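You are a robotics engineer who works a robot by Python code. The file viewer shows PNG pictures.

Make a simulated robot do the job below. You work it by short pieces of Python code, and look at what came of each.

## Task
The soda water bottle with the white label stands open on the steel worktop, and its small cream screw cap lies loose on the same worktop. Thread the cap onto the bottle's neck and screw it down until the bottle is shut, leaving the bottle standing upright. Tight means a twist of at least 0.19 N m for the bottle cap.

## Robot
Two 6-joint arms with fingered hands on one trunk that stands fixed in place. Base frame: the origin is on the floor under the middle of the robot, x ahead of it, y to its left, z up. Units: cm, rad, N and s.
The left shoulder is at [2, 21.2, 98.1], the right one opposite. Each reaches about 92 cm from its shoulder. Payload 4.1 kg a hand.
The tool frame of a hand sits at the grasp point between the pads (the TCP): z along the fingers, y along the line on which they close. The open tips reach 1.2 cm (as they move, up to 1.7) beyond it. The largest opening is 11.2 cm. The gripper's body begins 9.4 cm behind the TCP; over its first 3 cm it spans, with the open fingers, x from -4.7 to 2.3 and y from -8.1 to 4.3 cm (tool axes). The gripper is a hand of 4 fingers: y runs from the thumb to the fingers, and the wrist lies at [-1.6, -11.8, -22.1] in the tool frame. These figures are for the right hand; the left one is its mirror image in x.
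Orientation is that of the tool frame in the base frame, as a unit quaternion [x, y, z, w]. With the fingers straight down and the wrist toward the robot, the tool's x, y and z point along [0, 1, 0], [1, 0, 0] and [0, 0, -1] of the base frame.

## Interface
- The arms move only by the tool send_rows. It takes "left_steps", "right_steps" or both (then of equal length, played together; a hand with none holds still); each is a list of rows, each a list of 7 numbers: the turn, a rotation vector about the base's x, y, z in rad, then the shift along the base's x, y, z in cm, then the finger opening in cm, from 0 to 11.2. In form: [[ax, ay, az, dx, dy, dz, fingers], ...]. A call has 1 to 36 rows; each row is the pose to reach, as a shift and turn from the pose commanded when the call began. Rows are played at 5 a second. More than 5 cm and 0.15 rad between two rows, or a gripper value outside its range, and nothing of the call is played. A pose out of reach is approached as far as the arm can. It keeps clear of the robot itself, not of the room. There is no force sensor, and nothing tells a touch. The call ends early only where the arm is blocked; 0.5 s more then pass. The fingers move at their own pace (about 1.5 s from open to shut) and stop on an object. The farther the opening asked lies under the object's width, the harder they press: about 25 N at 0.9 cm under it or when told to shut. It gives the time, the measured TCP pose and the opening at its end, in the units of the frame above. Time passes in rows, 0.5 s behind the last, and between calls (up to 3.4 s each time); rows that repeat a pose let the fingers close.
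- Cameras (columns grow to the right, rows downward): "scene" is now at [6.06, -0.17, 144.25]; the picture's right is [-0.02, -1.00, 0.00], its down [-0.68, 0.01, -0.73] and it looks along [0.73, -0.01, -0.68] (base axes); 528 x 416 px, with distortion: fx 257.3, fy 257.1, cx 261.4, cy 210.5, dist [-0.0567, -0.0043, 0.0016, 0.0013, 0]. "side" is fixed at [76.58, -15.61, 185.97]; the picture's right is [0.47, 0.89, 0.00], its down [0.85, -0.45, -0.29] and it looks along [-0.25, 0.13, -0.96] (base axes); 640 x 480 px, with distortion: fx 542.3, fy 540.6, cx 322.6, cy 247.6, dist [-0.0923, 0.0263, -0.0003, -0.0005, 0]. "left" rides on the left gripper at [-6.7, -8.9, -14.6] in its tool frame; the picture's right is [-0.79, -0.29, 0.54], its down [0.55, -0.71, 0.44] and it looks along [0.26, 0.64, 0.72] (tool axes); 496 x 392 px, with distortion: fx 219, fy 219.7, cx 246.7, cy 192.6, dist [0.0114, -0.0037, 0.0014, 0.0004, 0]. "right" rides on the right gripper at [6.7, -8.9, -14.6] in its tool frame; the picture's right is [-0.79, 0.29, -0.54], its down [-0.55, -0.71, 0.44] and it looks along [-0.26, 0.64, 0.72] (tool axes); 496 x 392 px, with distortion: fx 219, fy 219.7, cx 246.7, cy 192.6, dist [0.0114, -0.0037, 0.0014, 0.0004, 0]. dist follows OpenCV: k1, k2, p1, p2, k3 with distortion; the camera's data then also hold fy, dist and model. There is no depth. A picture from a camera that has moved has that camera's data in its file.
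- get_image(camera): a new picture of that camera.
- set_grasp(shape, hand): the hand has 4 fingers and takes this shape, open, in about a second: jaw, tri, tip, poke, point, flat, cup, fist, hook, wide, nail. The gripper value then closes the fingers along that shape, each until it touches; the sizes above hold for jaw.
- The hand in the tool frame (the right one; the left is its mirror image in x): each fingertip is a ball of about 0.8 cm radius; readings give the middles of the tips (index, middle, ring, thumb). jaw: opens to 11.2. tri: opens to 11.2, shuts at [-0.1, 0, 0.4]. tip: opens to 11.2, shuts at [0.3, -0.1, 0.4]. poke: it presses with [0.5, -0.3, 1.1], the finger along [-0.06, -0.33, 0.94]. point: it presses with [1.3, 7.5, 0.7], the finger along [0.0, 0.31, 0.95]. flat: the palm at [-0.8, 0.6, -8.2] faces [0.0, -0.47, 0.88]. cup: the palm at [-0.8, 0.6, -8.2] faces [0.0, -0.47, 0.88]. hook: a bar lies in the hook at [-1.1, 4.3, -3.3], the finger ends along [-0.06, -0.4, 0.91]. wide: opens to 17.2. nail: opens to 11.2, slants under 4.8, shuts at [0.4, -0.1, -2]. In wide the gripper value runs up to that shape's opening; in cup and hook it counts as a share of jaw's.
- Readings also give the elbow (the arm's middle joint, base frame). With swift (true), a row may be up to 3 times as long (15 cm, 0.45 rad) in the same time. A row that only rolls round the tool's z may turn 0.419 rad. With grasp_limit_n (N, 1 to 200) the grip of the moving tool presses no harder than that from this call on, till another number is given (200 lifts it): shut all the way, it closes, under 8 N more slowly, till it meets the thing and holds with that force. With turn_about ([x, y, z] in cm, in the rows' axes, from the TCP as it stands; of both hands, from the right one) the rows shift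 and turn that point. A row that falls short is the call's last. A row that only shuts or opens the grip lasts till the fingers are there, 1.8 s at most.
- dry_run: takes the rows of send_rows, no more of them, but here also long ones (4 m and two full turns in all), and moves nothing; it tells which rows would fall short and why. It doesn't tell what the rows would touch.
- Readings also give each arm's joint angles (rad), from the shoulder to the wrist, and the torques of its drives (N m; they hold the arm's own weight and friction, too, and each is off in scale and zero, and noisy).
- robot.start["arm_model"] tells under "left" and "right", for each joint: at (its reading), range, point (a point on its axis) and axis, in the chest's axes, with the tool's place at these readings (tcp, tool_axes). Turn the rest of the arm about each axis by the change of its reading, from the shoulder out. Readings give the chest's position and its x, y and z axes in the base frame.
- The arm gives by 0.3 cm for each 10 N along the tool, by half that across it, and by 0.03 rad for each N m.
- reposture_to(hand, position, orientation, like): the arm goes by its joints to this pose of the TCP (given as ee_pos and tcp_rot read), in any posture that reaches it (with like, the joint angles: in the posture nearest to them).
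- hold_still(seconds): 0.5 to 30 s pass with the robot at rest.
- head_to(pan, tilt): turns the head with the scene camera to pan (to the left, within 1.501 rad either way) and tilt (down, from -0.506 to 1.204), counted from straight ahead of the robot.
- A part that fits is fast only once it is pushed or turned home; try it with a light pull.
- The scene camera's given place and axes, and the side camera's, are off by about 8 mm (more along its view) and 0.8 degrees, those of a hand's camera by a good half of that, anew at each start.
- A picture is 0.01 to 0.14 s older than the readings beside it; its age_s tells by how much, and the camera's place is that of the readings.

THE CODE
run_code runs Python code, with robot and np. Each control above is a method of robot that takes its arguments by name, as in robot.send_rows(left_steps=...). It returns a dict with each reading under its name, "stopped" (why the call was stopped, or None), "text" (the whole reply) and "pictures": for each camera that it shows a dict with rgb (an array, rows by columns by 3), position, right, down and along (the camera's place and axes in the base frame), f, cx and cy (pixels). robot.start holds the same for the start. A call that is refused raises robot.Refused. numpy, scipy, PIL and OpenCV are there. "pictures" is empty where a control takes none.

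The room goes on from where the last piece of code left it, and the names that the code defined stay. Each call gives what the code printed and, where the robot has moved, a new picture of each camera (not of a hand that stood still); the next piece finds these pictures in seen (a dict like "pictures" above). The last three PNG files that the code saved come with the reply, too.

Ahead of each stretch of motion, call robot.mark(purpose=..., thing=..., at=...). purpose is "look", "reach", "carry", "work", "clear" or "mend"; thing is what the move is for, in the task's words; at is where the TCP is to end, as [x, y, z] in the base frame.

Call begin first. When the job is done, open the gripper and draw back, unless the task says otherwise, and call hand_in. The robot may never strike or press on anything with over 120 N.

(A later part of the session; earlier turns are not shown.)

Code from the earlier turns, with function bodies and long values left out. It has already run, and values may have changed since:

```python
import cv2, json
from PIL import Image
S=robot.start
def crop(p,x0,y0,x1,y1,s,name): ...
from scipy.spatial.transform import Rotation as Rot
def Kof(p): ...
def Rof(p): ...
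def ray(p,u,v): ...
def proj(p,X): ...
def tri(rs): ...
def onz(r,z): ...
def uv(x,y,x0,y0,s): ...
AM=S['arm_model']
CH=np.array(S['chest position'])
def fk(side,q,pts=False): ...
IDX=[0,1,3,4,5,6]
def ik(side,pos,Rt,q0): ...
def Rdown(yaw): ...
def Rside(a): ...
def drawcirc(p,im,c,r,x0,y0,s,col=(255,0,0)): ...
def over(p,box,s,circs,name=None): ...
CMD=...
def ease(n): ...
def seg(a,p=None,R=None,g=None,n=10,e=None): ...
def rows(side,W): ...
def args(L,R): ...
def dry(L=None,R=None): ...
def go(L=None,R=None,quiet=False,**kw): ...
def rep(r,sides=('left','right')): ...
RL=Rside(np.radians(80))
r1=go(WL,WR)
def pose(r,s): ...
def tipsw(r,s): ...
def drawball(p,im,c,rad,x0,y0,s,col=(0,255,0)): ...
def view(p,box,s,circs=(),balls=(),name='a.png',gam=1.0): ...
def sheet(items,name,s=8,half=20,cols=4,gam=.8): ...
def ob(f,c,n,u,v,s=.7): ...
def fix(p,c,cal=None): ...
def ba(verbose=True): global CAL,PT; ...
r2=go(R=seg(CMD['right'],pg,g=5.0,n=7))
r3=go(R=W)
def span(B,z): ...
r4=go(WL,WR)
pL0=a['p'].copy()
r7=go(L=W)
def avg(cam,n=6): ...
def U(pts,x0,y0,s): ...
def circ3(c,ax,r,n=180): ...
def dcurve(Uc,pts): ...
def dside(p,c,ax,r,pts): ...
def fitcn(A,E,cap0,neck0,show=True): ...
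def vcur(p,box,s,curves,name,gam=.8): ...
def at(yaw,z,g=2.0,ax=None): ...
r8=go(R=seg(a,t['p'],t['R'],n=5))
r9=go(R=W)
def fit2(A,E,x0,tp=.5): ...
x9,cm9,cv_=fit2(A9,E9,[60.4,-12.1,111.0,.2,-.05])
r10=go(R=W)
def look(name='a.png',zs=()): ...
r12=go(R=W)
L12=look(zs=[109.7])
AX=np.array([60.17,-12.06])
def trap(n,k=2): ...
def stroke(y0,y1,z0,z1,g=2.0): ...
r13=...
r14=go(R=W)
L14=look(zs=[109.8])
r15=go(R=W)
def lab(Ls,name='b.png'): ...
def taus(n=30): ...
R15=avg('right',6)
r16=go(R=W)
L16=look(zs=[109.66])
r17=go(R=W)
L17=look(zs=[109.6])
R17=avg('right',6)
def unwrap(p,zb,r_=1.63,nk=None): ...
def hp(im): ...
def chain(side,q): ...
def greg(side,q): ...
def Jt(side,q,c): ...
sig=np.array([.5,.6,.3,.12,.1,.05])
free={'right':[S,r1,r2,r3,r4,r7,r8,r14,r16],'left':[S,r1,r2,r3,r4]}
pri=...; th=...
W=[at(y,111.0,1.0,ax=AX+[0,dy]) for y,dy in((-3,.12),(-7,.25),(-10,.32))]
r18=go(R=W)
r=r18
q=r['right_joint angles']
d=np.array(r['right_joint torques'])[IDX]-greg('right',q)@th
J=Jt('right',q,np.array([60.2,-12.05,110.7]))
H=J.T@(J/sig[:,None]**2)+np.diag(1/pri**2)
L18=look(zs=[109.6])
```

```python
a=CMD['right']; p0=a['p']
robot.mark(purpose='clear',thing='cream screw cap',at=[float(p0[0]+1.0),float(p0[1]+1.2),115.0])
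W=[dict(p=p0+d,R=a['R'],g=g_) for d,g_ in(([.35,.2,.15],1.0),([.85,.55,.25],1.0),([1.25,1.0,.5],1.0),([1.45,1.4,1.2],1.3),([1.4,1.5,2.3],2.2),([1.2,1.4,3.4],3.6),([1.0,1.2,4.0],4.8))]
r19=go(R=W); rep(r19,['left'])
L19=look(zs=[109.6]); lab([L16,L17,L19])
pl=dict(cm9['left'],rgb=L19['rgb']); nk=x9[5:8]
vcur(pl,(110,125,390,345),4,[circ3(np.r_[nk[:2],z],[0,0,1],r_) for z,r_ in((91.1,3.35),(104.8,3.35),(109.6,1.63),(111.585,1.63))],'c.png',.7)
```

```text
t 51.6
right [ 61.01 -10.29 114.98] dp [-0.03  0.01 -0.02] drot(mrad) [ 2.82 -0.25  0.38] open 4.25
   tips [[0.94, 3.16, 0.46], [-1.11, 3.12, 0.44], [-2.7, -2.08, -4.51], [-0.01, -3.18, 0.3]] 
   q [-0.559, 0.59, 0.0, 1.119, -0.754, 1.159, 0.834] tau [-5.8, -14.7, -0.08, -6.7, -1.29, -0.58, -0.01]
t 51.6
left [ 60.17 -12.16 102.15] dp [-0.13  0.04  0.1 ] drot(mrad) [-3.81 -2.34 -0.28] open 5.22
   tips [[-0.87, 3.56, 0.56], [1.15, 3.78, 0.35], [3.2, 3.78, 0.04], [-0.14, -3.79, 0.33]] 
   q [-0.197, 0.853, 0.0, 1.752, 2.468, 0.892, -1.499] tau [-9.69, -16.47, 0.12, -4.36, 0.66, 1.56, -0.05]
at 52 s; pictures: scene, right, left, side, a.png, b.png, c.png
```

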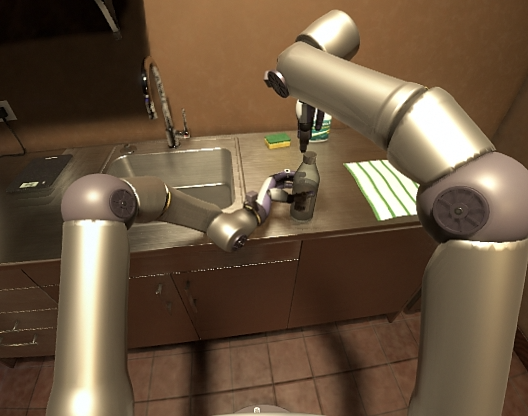

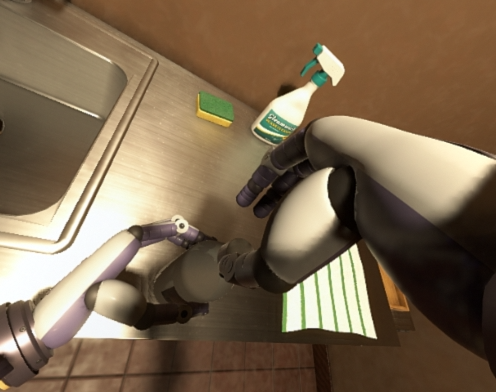

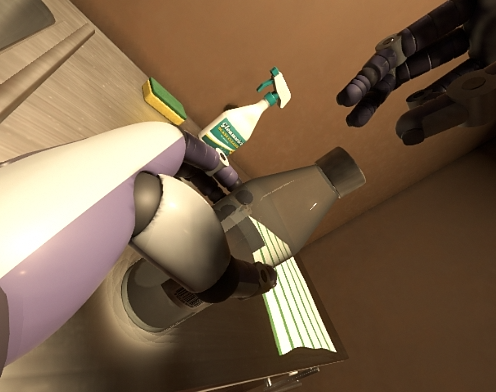

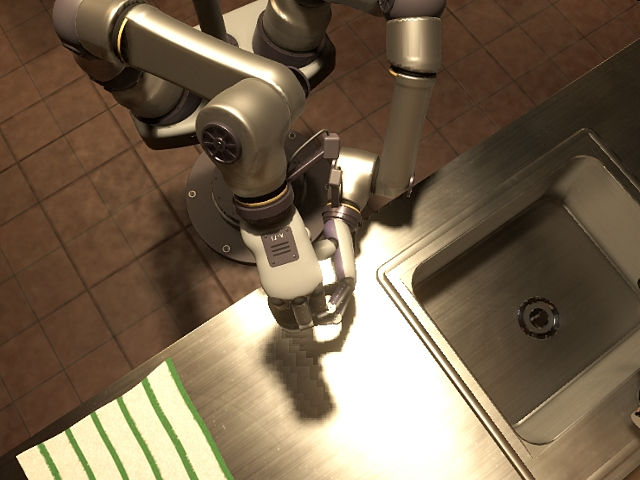

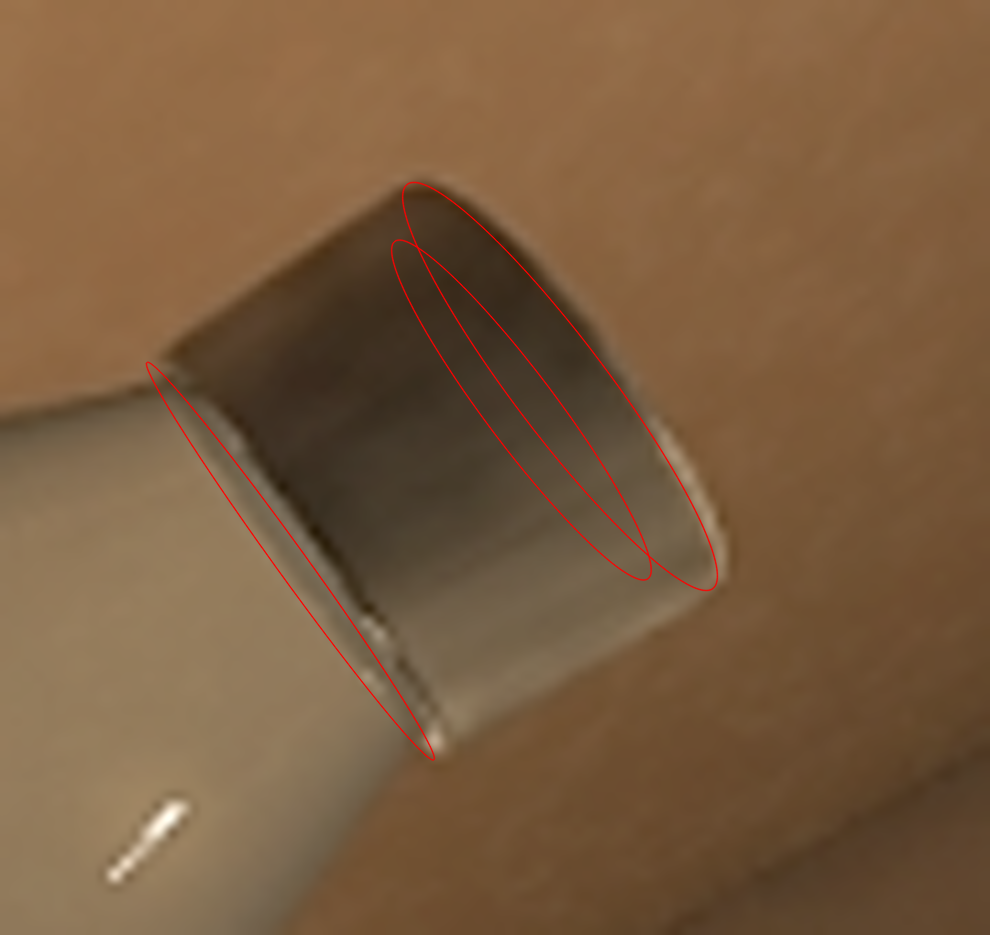

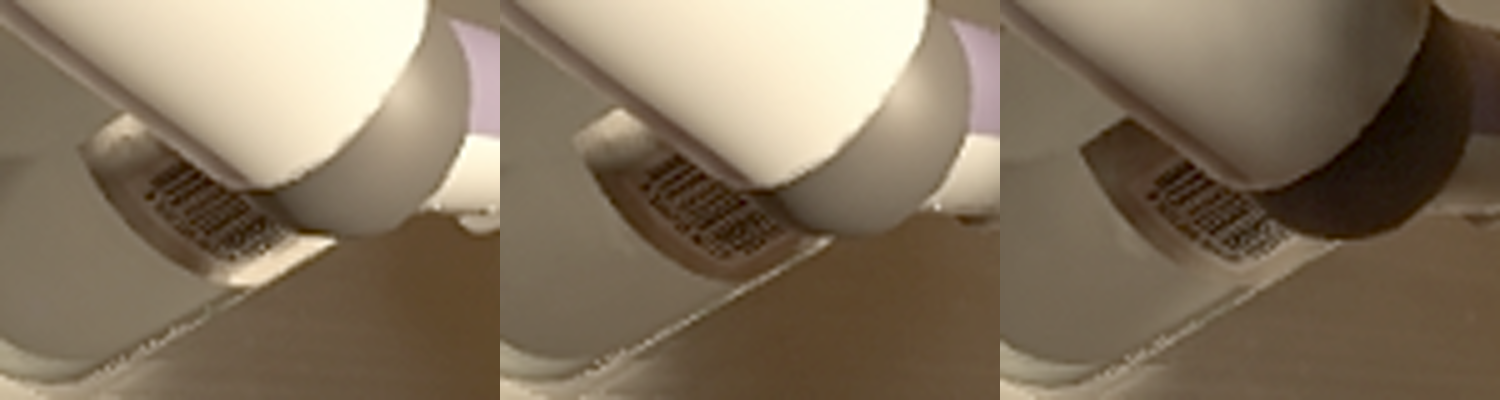

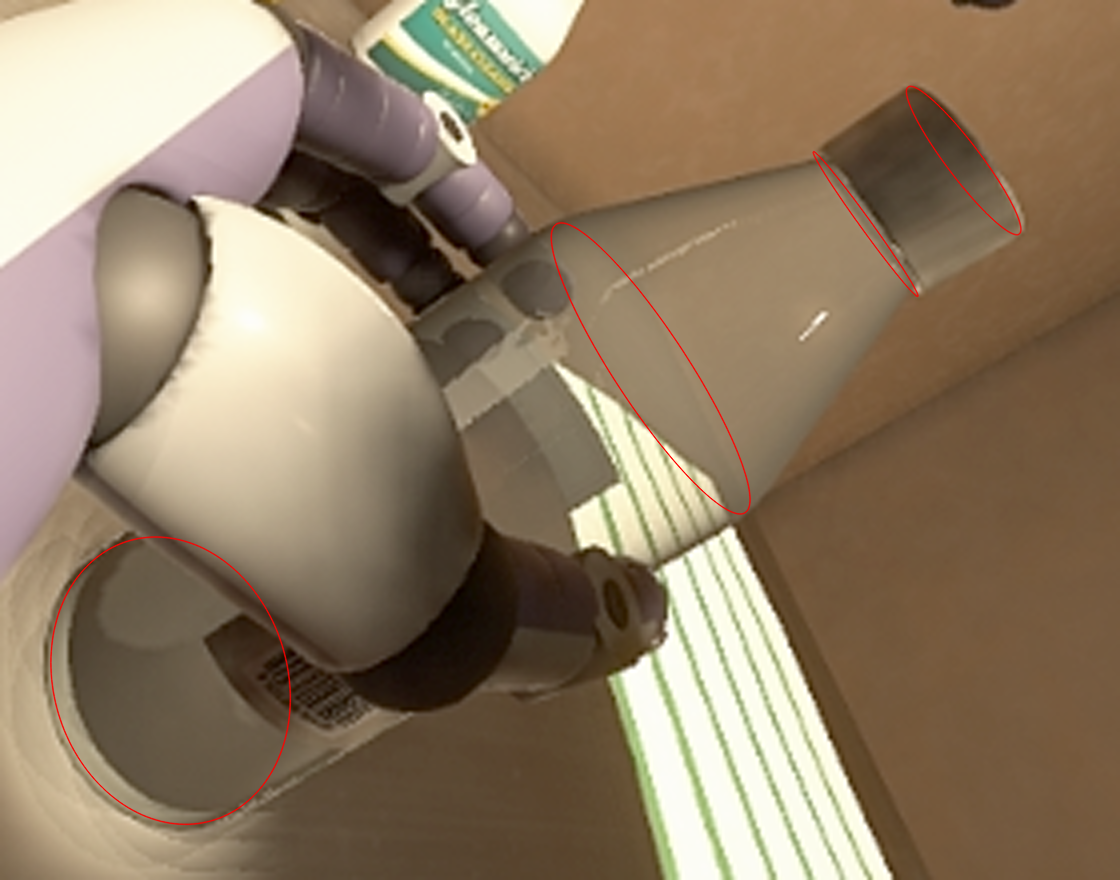

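```python
def elev(p):
    nk=x9[5:8]; v=nk[:2]-np.array(p['position'])[:2]; v/=np.linalg.norm(v); t=np.array([v[1],-v[0]])
    ss=np.arange(-4,4,.02); zz=np.arange(113,103,-.02); Sg,Z=np.meshgrid(ss,zz)
    X=np.c_[nk[0]+t[0]*Sg.ravel(),nk[1]+t[1]*Sg.ravel(),Z.ravel()]
    Uc=proj(p,X).reshape(*Sg.shape,2).astype(np.float32)
    return cv2.remap(p['rgb'],Uc[...,0],Uc[...,1],cv2.INTER_CUBIC),ss,zz
ims=[]
for nme,l in (('seated',L12),('stroke1',L14),('stroke2',L16),('now',L19)):
    im,ss,zz=elev(l); f=cv2.GaussianBlur(im.astype(float),(0,0),1.5); ch=f[...,2]/f[...,0]
    wd=[];ce=[]; zs=np.arange(106,108.6,.1)
    for z in zs:
        row=ch[int(round((113-z)/.02))]; g_=np.gradient(row); i=np.argmax(g_[:160]); j=240+np.argmin(g_[240:]); wd.append((j-i)*.02); ce.append(ss[(i+j)//2])
    z4=np.polyval(np.polyfit(wd,zs,1),4.6); c0=int((np.mean(ce)+4)/.02)
    col=f[:,c0-15:c0+15].mean(1); g_=np.abs(np.gradient(col,axis=0)).sum(1); k=20+np.argmax(g_[20:75]); 
    k2=140+np.argmax(g_[140:185])
    print(nme,'shoulder z',round(z4,3),'cap top edge',round(zz[k]-z4,3),'cap bottom edge',round(zz[k2]-z4,3))
    ims.append((255*(im[:,50:350]/255.)**.7).astype(np.uint8))
Image.fromarray(np.hstack(ims)).save('a.png')
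```

```text
seated shoulder z 107.268 cap top edge 5.012 cap bottom edge 2.832
stroke1 shoulder z 107.29 cap top edge 4.85 cap bottom edge 2.67
stroke2 shoulder z 107.223 cap top edge 4.757 cap bottom edge 2.577
now shoulder z 107.112 cap top edge 4.848 cap bottom edge 2.688
at 52 s; pictures: a.png
```

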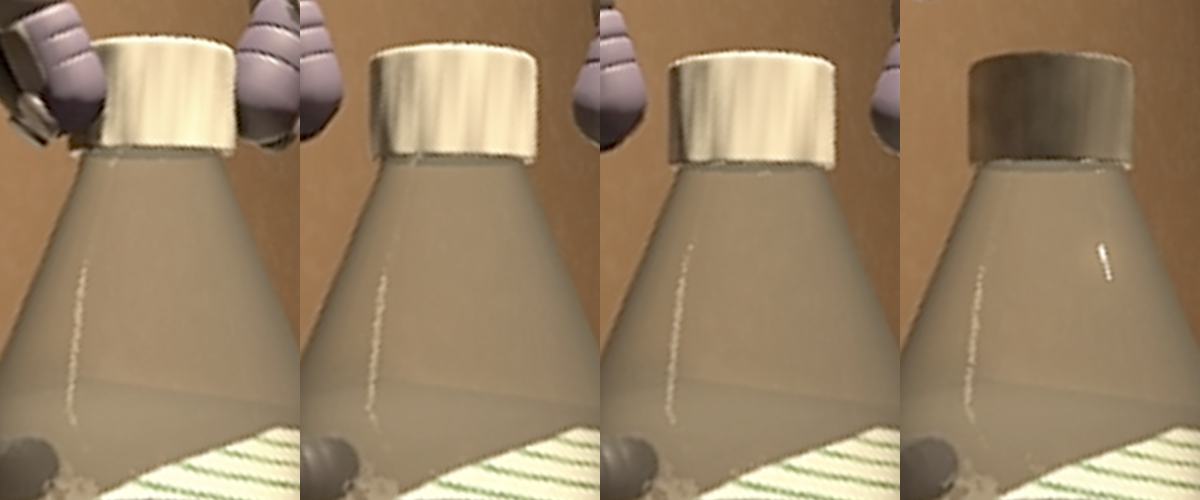

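```python
a=CMD['right']; t=at(5,111.12,4.8)
robot.mark(purpose='mend',thing='cream screw cap (check the tightness after the thumb slipped)',at=[float(v) for v in t['p']])
W=[]
for sl,sz in zip((.2,.55,.85,1,1,1,1),(.02,.12,.3,.52,.75,.93,1)):
    w=seg(a,t['p'],t['R'],e=[sl])[0]; w['p'][2]=115+(111.12-115)*sz; W.append(w)
W+=seg(W[-1],g=1.5,n=1)
W+=[at(y,111.1,1.5) for y in (2,-3,-9,-14,-17)]
r20=go(R=W); rep(r20,['left'])
def twist(r,yaw):
    q=r['right_joint angles']; d=np.array(r['right_joint torques'])[IDX]-greg('right',q)@th
    J=Jt('right',q,np.array([60.2,-12.05,110.7])); H=J.T@(J/sig[:,None]**2)+np.diag(1/pri**2)
    print('wrench',np.linalg.solve(H,J.T@(d/sig**2)))
    print('right by joints',1000*Rot.from_matrix(fk('right',q)[1]@Rdown(np.radians(yaw)).T).as_rotvec(),'left by joints',1000*Rot.from_matrix(fk('left',r['left_joint angles'])[1]@RL.T).as_rotvec())
twist(r20,-17)
L20=look(zs=[109.65]); lab([L19,L20])
```

```text
t 55.6
right [ 60.01 -11.77 111.08] dp [-0.06  0.04 -0.02] drot(mrad) [-3.63 -5.18  8.51] open 2.44
   tips [[0.78, 1.81, 0.3], [-1.1, 2.29, 0.39], [-2.82, -2.36, -6.27], [-0.62, -1.95, 0.17]] 
   q [-0.534, 0.529, 0.0, 1.375, -0.878, 1.061, 1.086] tau [-4.12, -14.84, -0.09, -6.63, -1.55, 0.41, 0.18]
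t 55.6
left [ 60.14 -12.39 102.11] dp [-0.16 -0.19  0.06] drot(mrad) [-0.56 -5.07 -9.33] open 5.23
   tips [[-0.87, 3.56, 0.56], [1.15, 3.78, 0.35], [3.17, 3.73, 0.0], [-0.01, -3.77, 0.32]] 
   q [-0.199, 0.853, 0.0, 1.744, 2.45, 0.885, -1.487] tau [-5.37, -15.95, 0.21, -4.7, 0.94, 1.16, 0.0]
wrench [-1.18 -2.59 -0.53 -0.02 -0.02 -0.33]
right by joints [-4.32 -5.91  8.53] left by joints [  0.66  -6.12 -10.79]
at 56 s; pictures: scene, right, side, a.png, b.png
```

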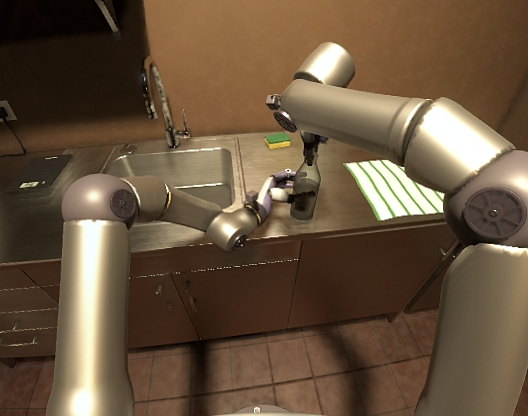

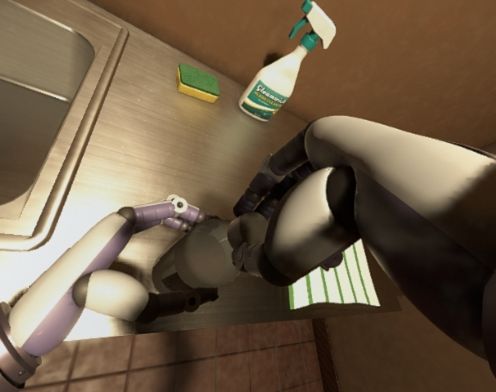

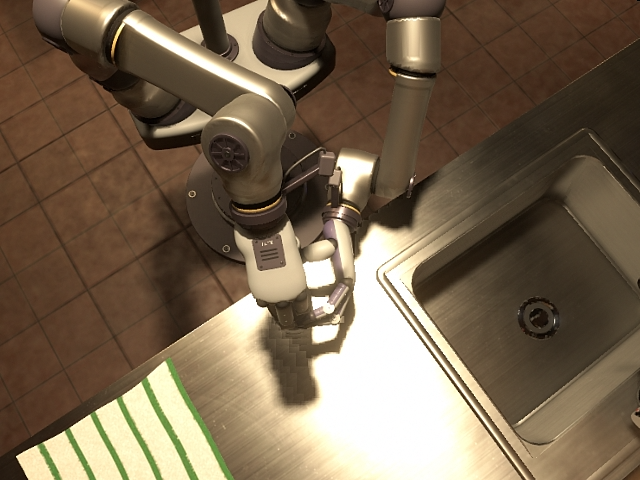

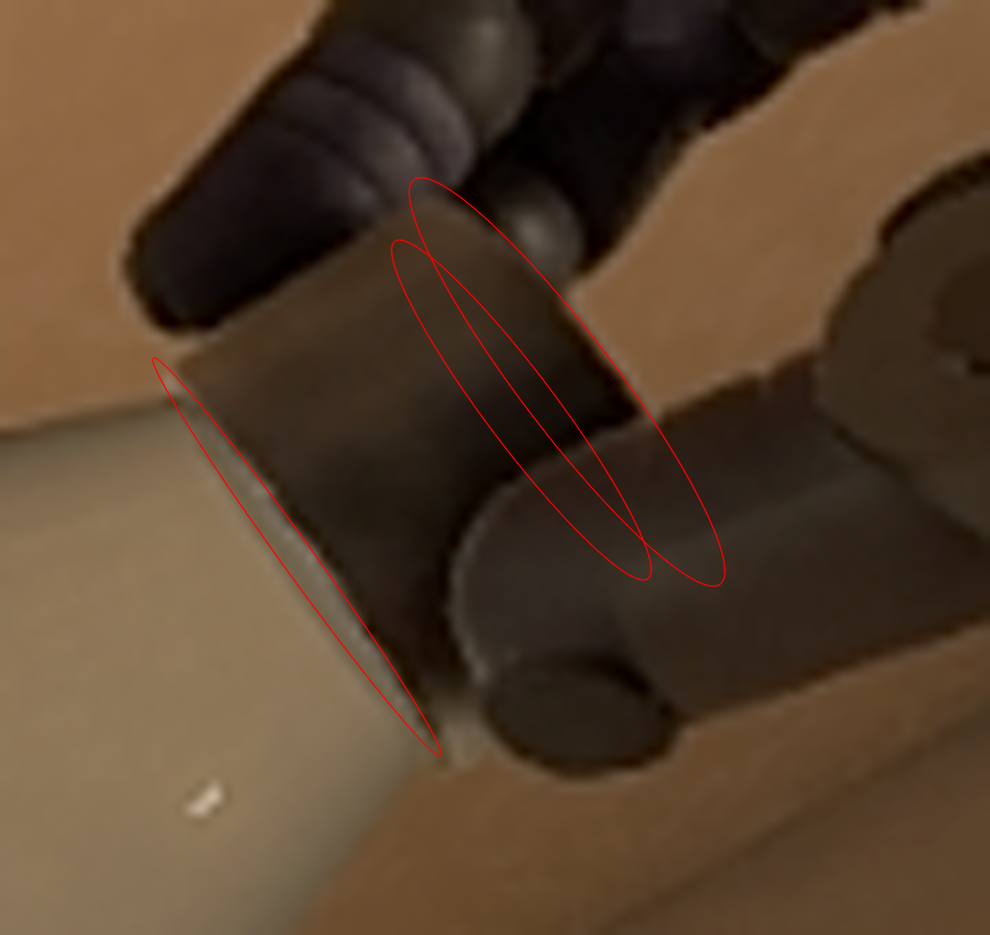

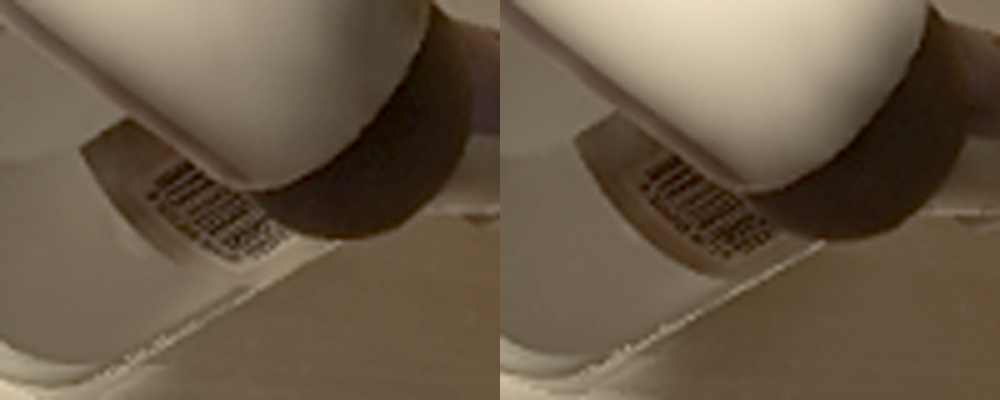

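```python
a=CMD['right']
WR=seg(a,g=5.5,n=1)
robot.mark(purpose='clear',thing='cream screw cap',at=[47.0,-26.0,121.0])
b=WR[-1]; up=[dict(p=b['p']+d,R=b['R'],g=g_) for d,g_ in(([0,0,.6],5.6),([0,0,1.9],5.8),([-.2,-.2,3.6],6.2),([-.8,-.9,5.2],6.7))]
WR+=up
e=np.sin(np.pi/2*np.arange(1,12)/11)
WR+=seg(up[-1],[47,-26,121],Rdown(np.radians(-10)),g=11.2,e=e)
aL=CMD['left']
WL=[aL]*3+seg(aL,aL['p']+[0,0,.9],n=2)
car=seg(WL[-1],[pL0[0],pL0[1],aL['p'][2]+.9],n=11); car+=[dict(car[-1]) for _ in range(2)]
for w,dz in zip(car[-4:],(.12,.42,.75,.92)): w['p']=w['p']-[0,0,dz]
WL+=car; WR+=[WR[-1]]*(len(WL)-len(WR))
d=robot.dry_run(**args(WL,WR)); print(d['text'][:100],len(WL),len(WR))
robot.mark(purpose='carry',thing='soda water bottle back to its place (the right hand lets go and draws back)',at=[float(v) for v in WL[-1]['p']])
r21=go(WL,WR)
A=avg('left',4); pl=fix(A,'left'); mm=np.array([73.15,-13.0])
vcur(pl,(110,125,390,345),4,[circ3(np.r_[mm,z],[0,0,1],r_) for z,r_ in((91.1,3.35),(104.8,3.35),(109.65,1.63),(111.63,1.63))],'c.png',.7)
```

```text
every row is in reach
left fingertips at the last pose, as now bent (base frame): [[76.8, -12.9, 102 18 18
t 60.7
left [ 73.17 -13.08 102.02] dp [-0.06  0.   -0.01] drot(mrad) [-1.64 -4.16 -0.28] open 5.28
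   tips [[-0.86, 3.58, 0.31], [1.15, 3.78, 0.35], [3.12, 3.67, 0.0], [-0.12, -3.69, 0.26]] 
   q [-0.202, 1.094, 0.0, 1.044, 2.065, 0.579, -0.963] tau [-11.39, -20.76, 0.2, -6.45, 1.16, 1.73, 0.07]
right [ 46.92 -26.11 120.98] dp [-0.08 -0.11 -0.02] drot(mrad) [ 0.79 -7.17 -3.97] open 10.7
   tips [[1.16, 6.27, 0.4], [-1.07, 6.33, 0.41], [-2.73, -2.08, -4.59], [0.0, -6.36, 0.16]] 
   q [-0.469, 0.068, 0.0, 1.532, -0.71, 1.178, 0.688] tau [-3.4, -5.98, -0.07, -6.64, -1.29, -0.67, 0.06]
at 61 s; pictures: scene, right, left, side, c.png
```

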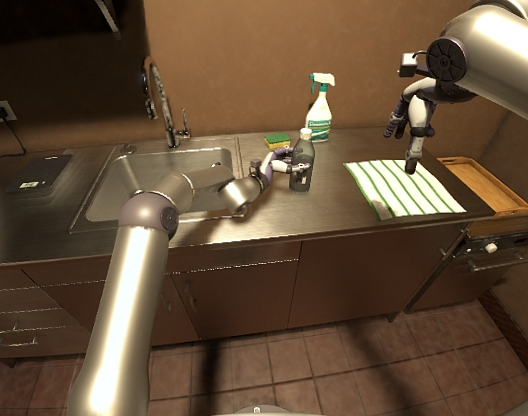

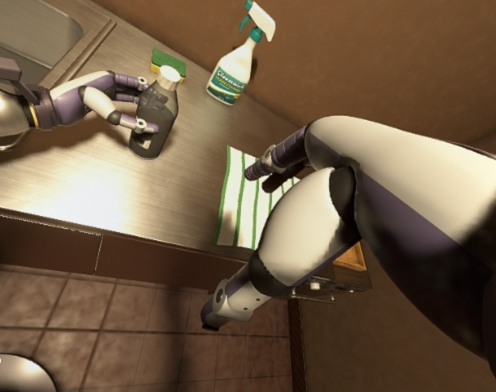

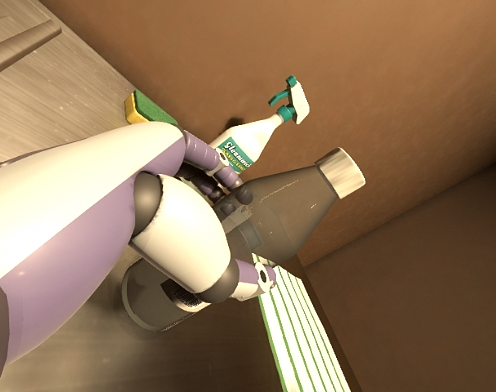

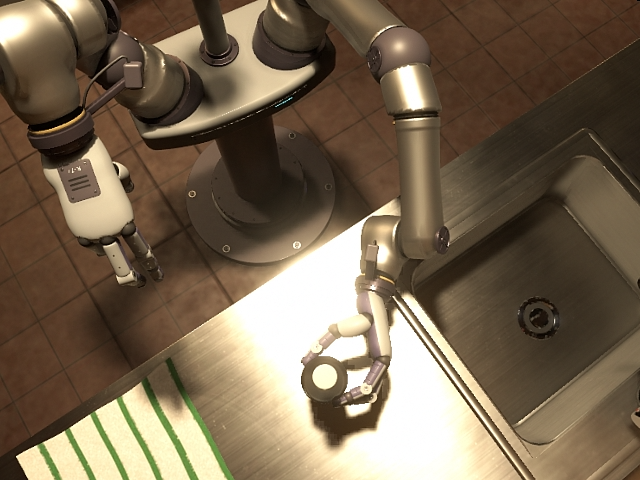

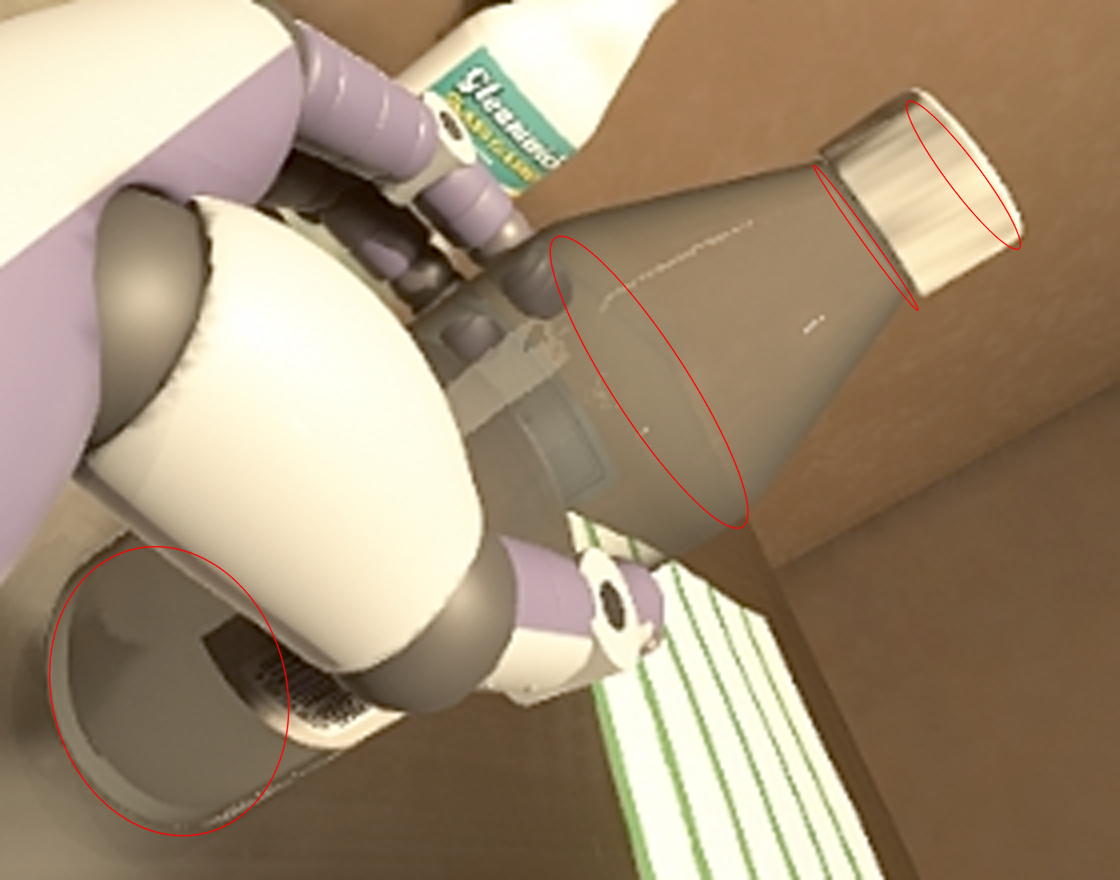

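```python
a=CMD['left']
end=a['p']-18*RL[:,2]+[-3,0,5]
robot.mark(purpose='clear',thing='soda water bottle',at=[float(v) for v in end])
W=seg(a,a['p']-[0,0,.1],g=5.6,n=1); W+=seg(W[-1],g=11.2,n=1)
b=W[-1]
for s in ease(10): W.append(dict(p=b['p']-18*s*RL[:,2]+np.array([-3,0,5.1])*s**2.5,R=RL,g=11.2))
r22=go(L=W)
F={k:avg(k,3) for k in ('left','right','scene')}
view(F['scene'],(255,115,335,215),8,name='a.png')
pl=fix(F['left'],'left'); u=proj(pl,[73.1,-13.1,102])[0].astype(int); print(u)
_=view(pl,(max(u[0]-90,0),max(u[1]-80,0),u[0]+90,min(u[1]+80,392)),5,name='b.png',gam=.8)
```

```text
t 68.3
left [ 66.87   4.61 107.05] dp [-0.24 -0.04  0.02] drot(mrad) [-2.17  1.82 -2.27] open 10.72
   tips [[-1.17, 6.33, 0.39], [1.09, 6.36, 0.5], [3.41, 6.43, 0.03], [-0.06, -6.45, 0.25]] 
   q [0.045, 0.724, 0.0, 1.438, 1.855, 0.778, -0.871] tau [-8.98, -15.72, 0.22, -5.16, 0.8, 1.11, -0.13]
[279 268]
at 68 s; pictures: scene, left, side, a.png, b.png
```

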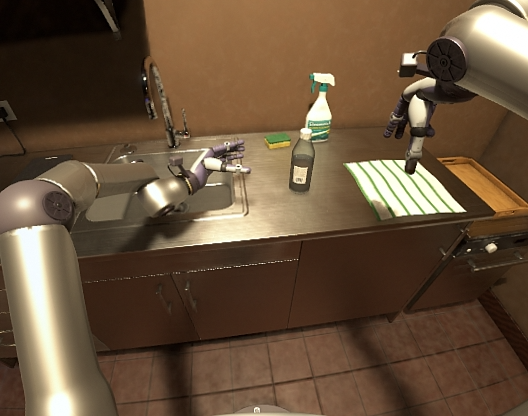

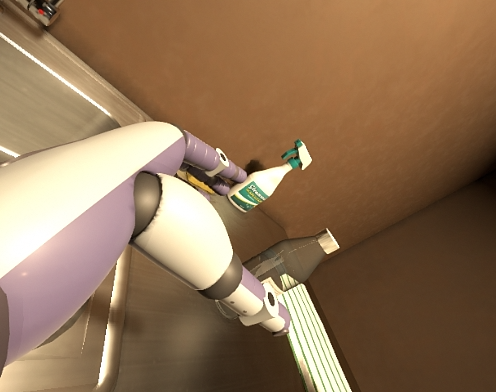

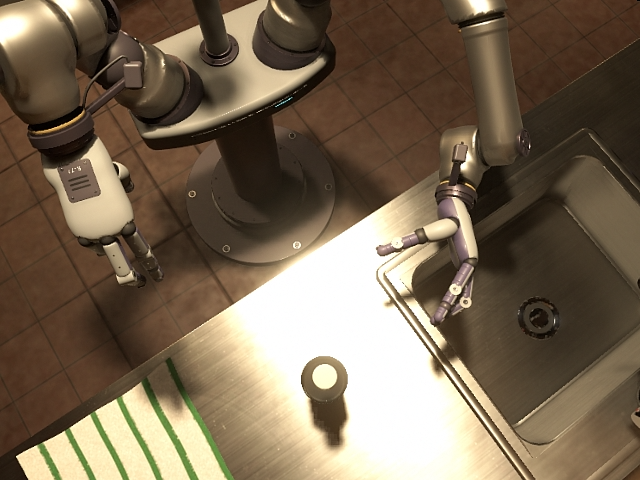

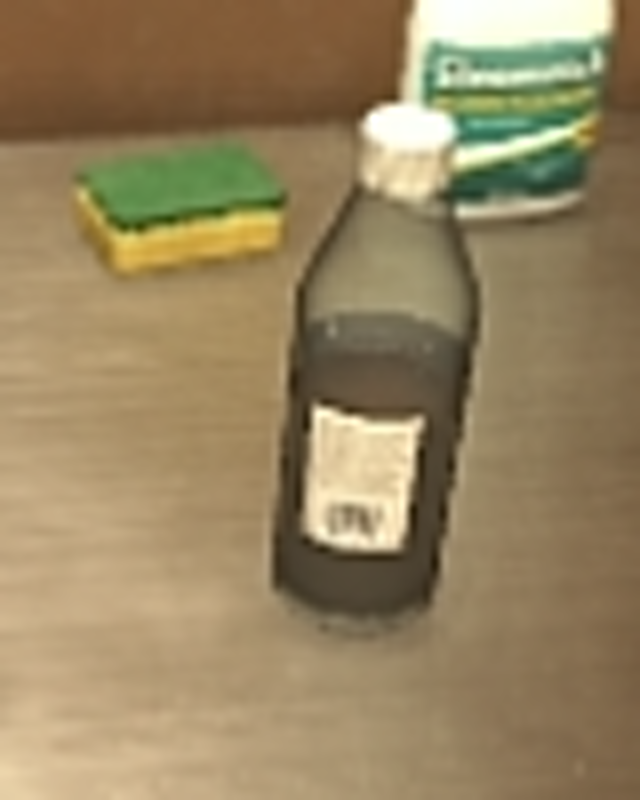

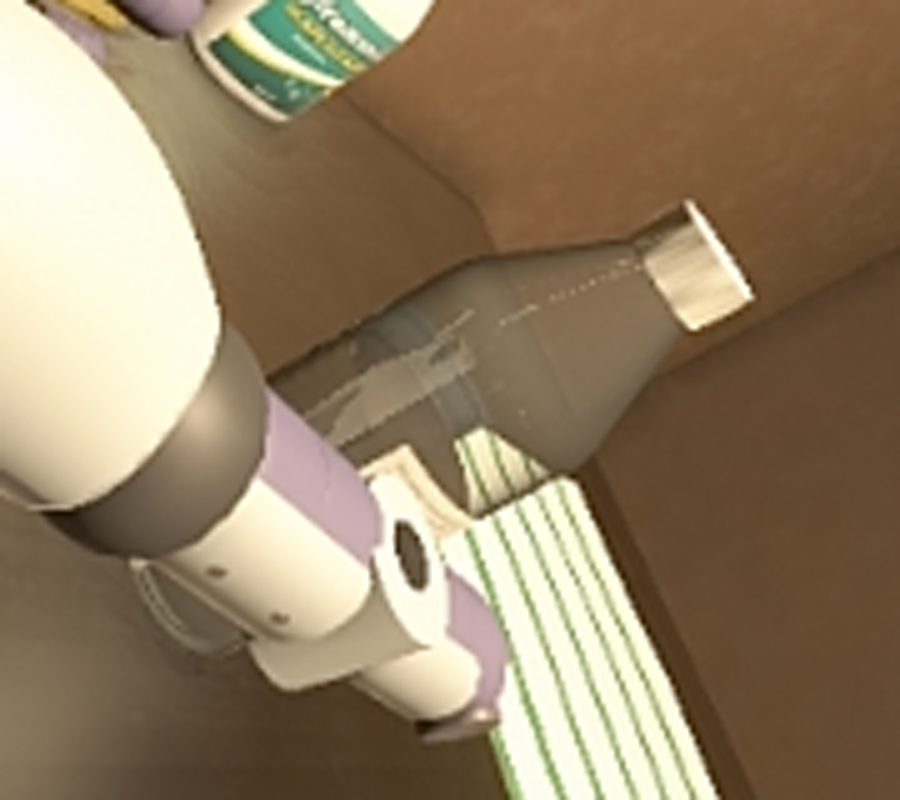

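Request:
hand_in()

```text
Handed in.
```

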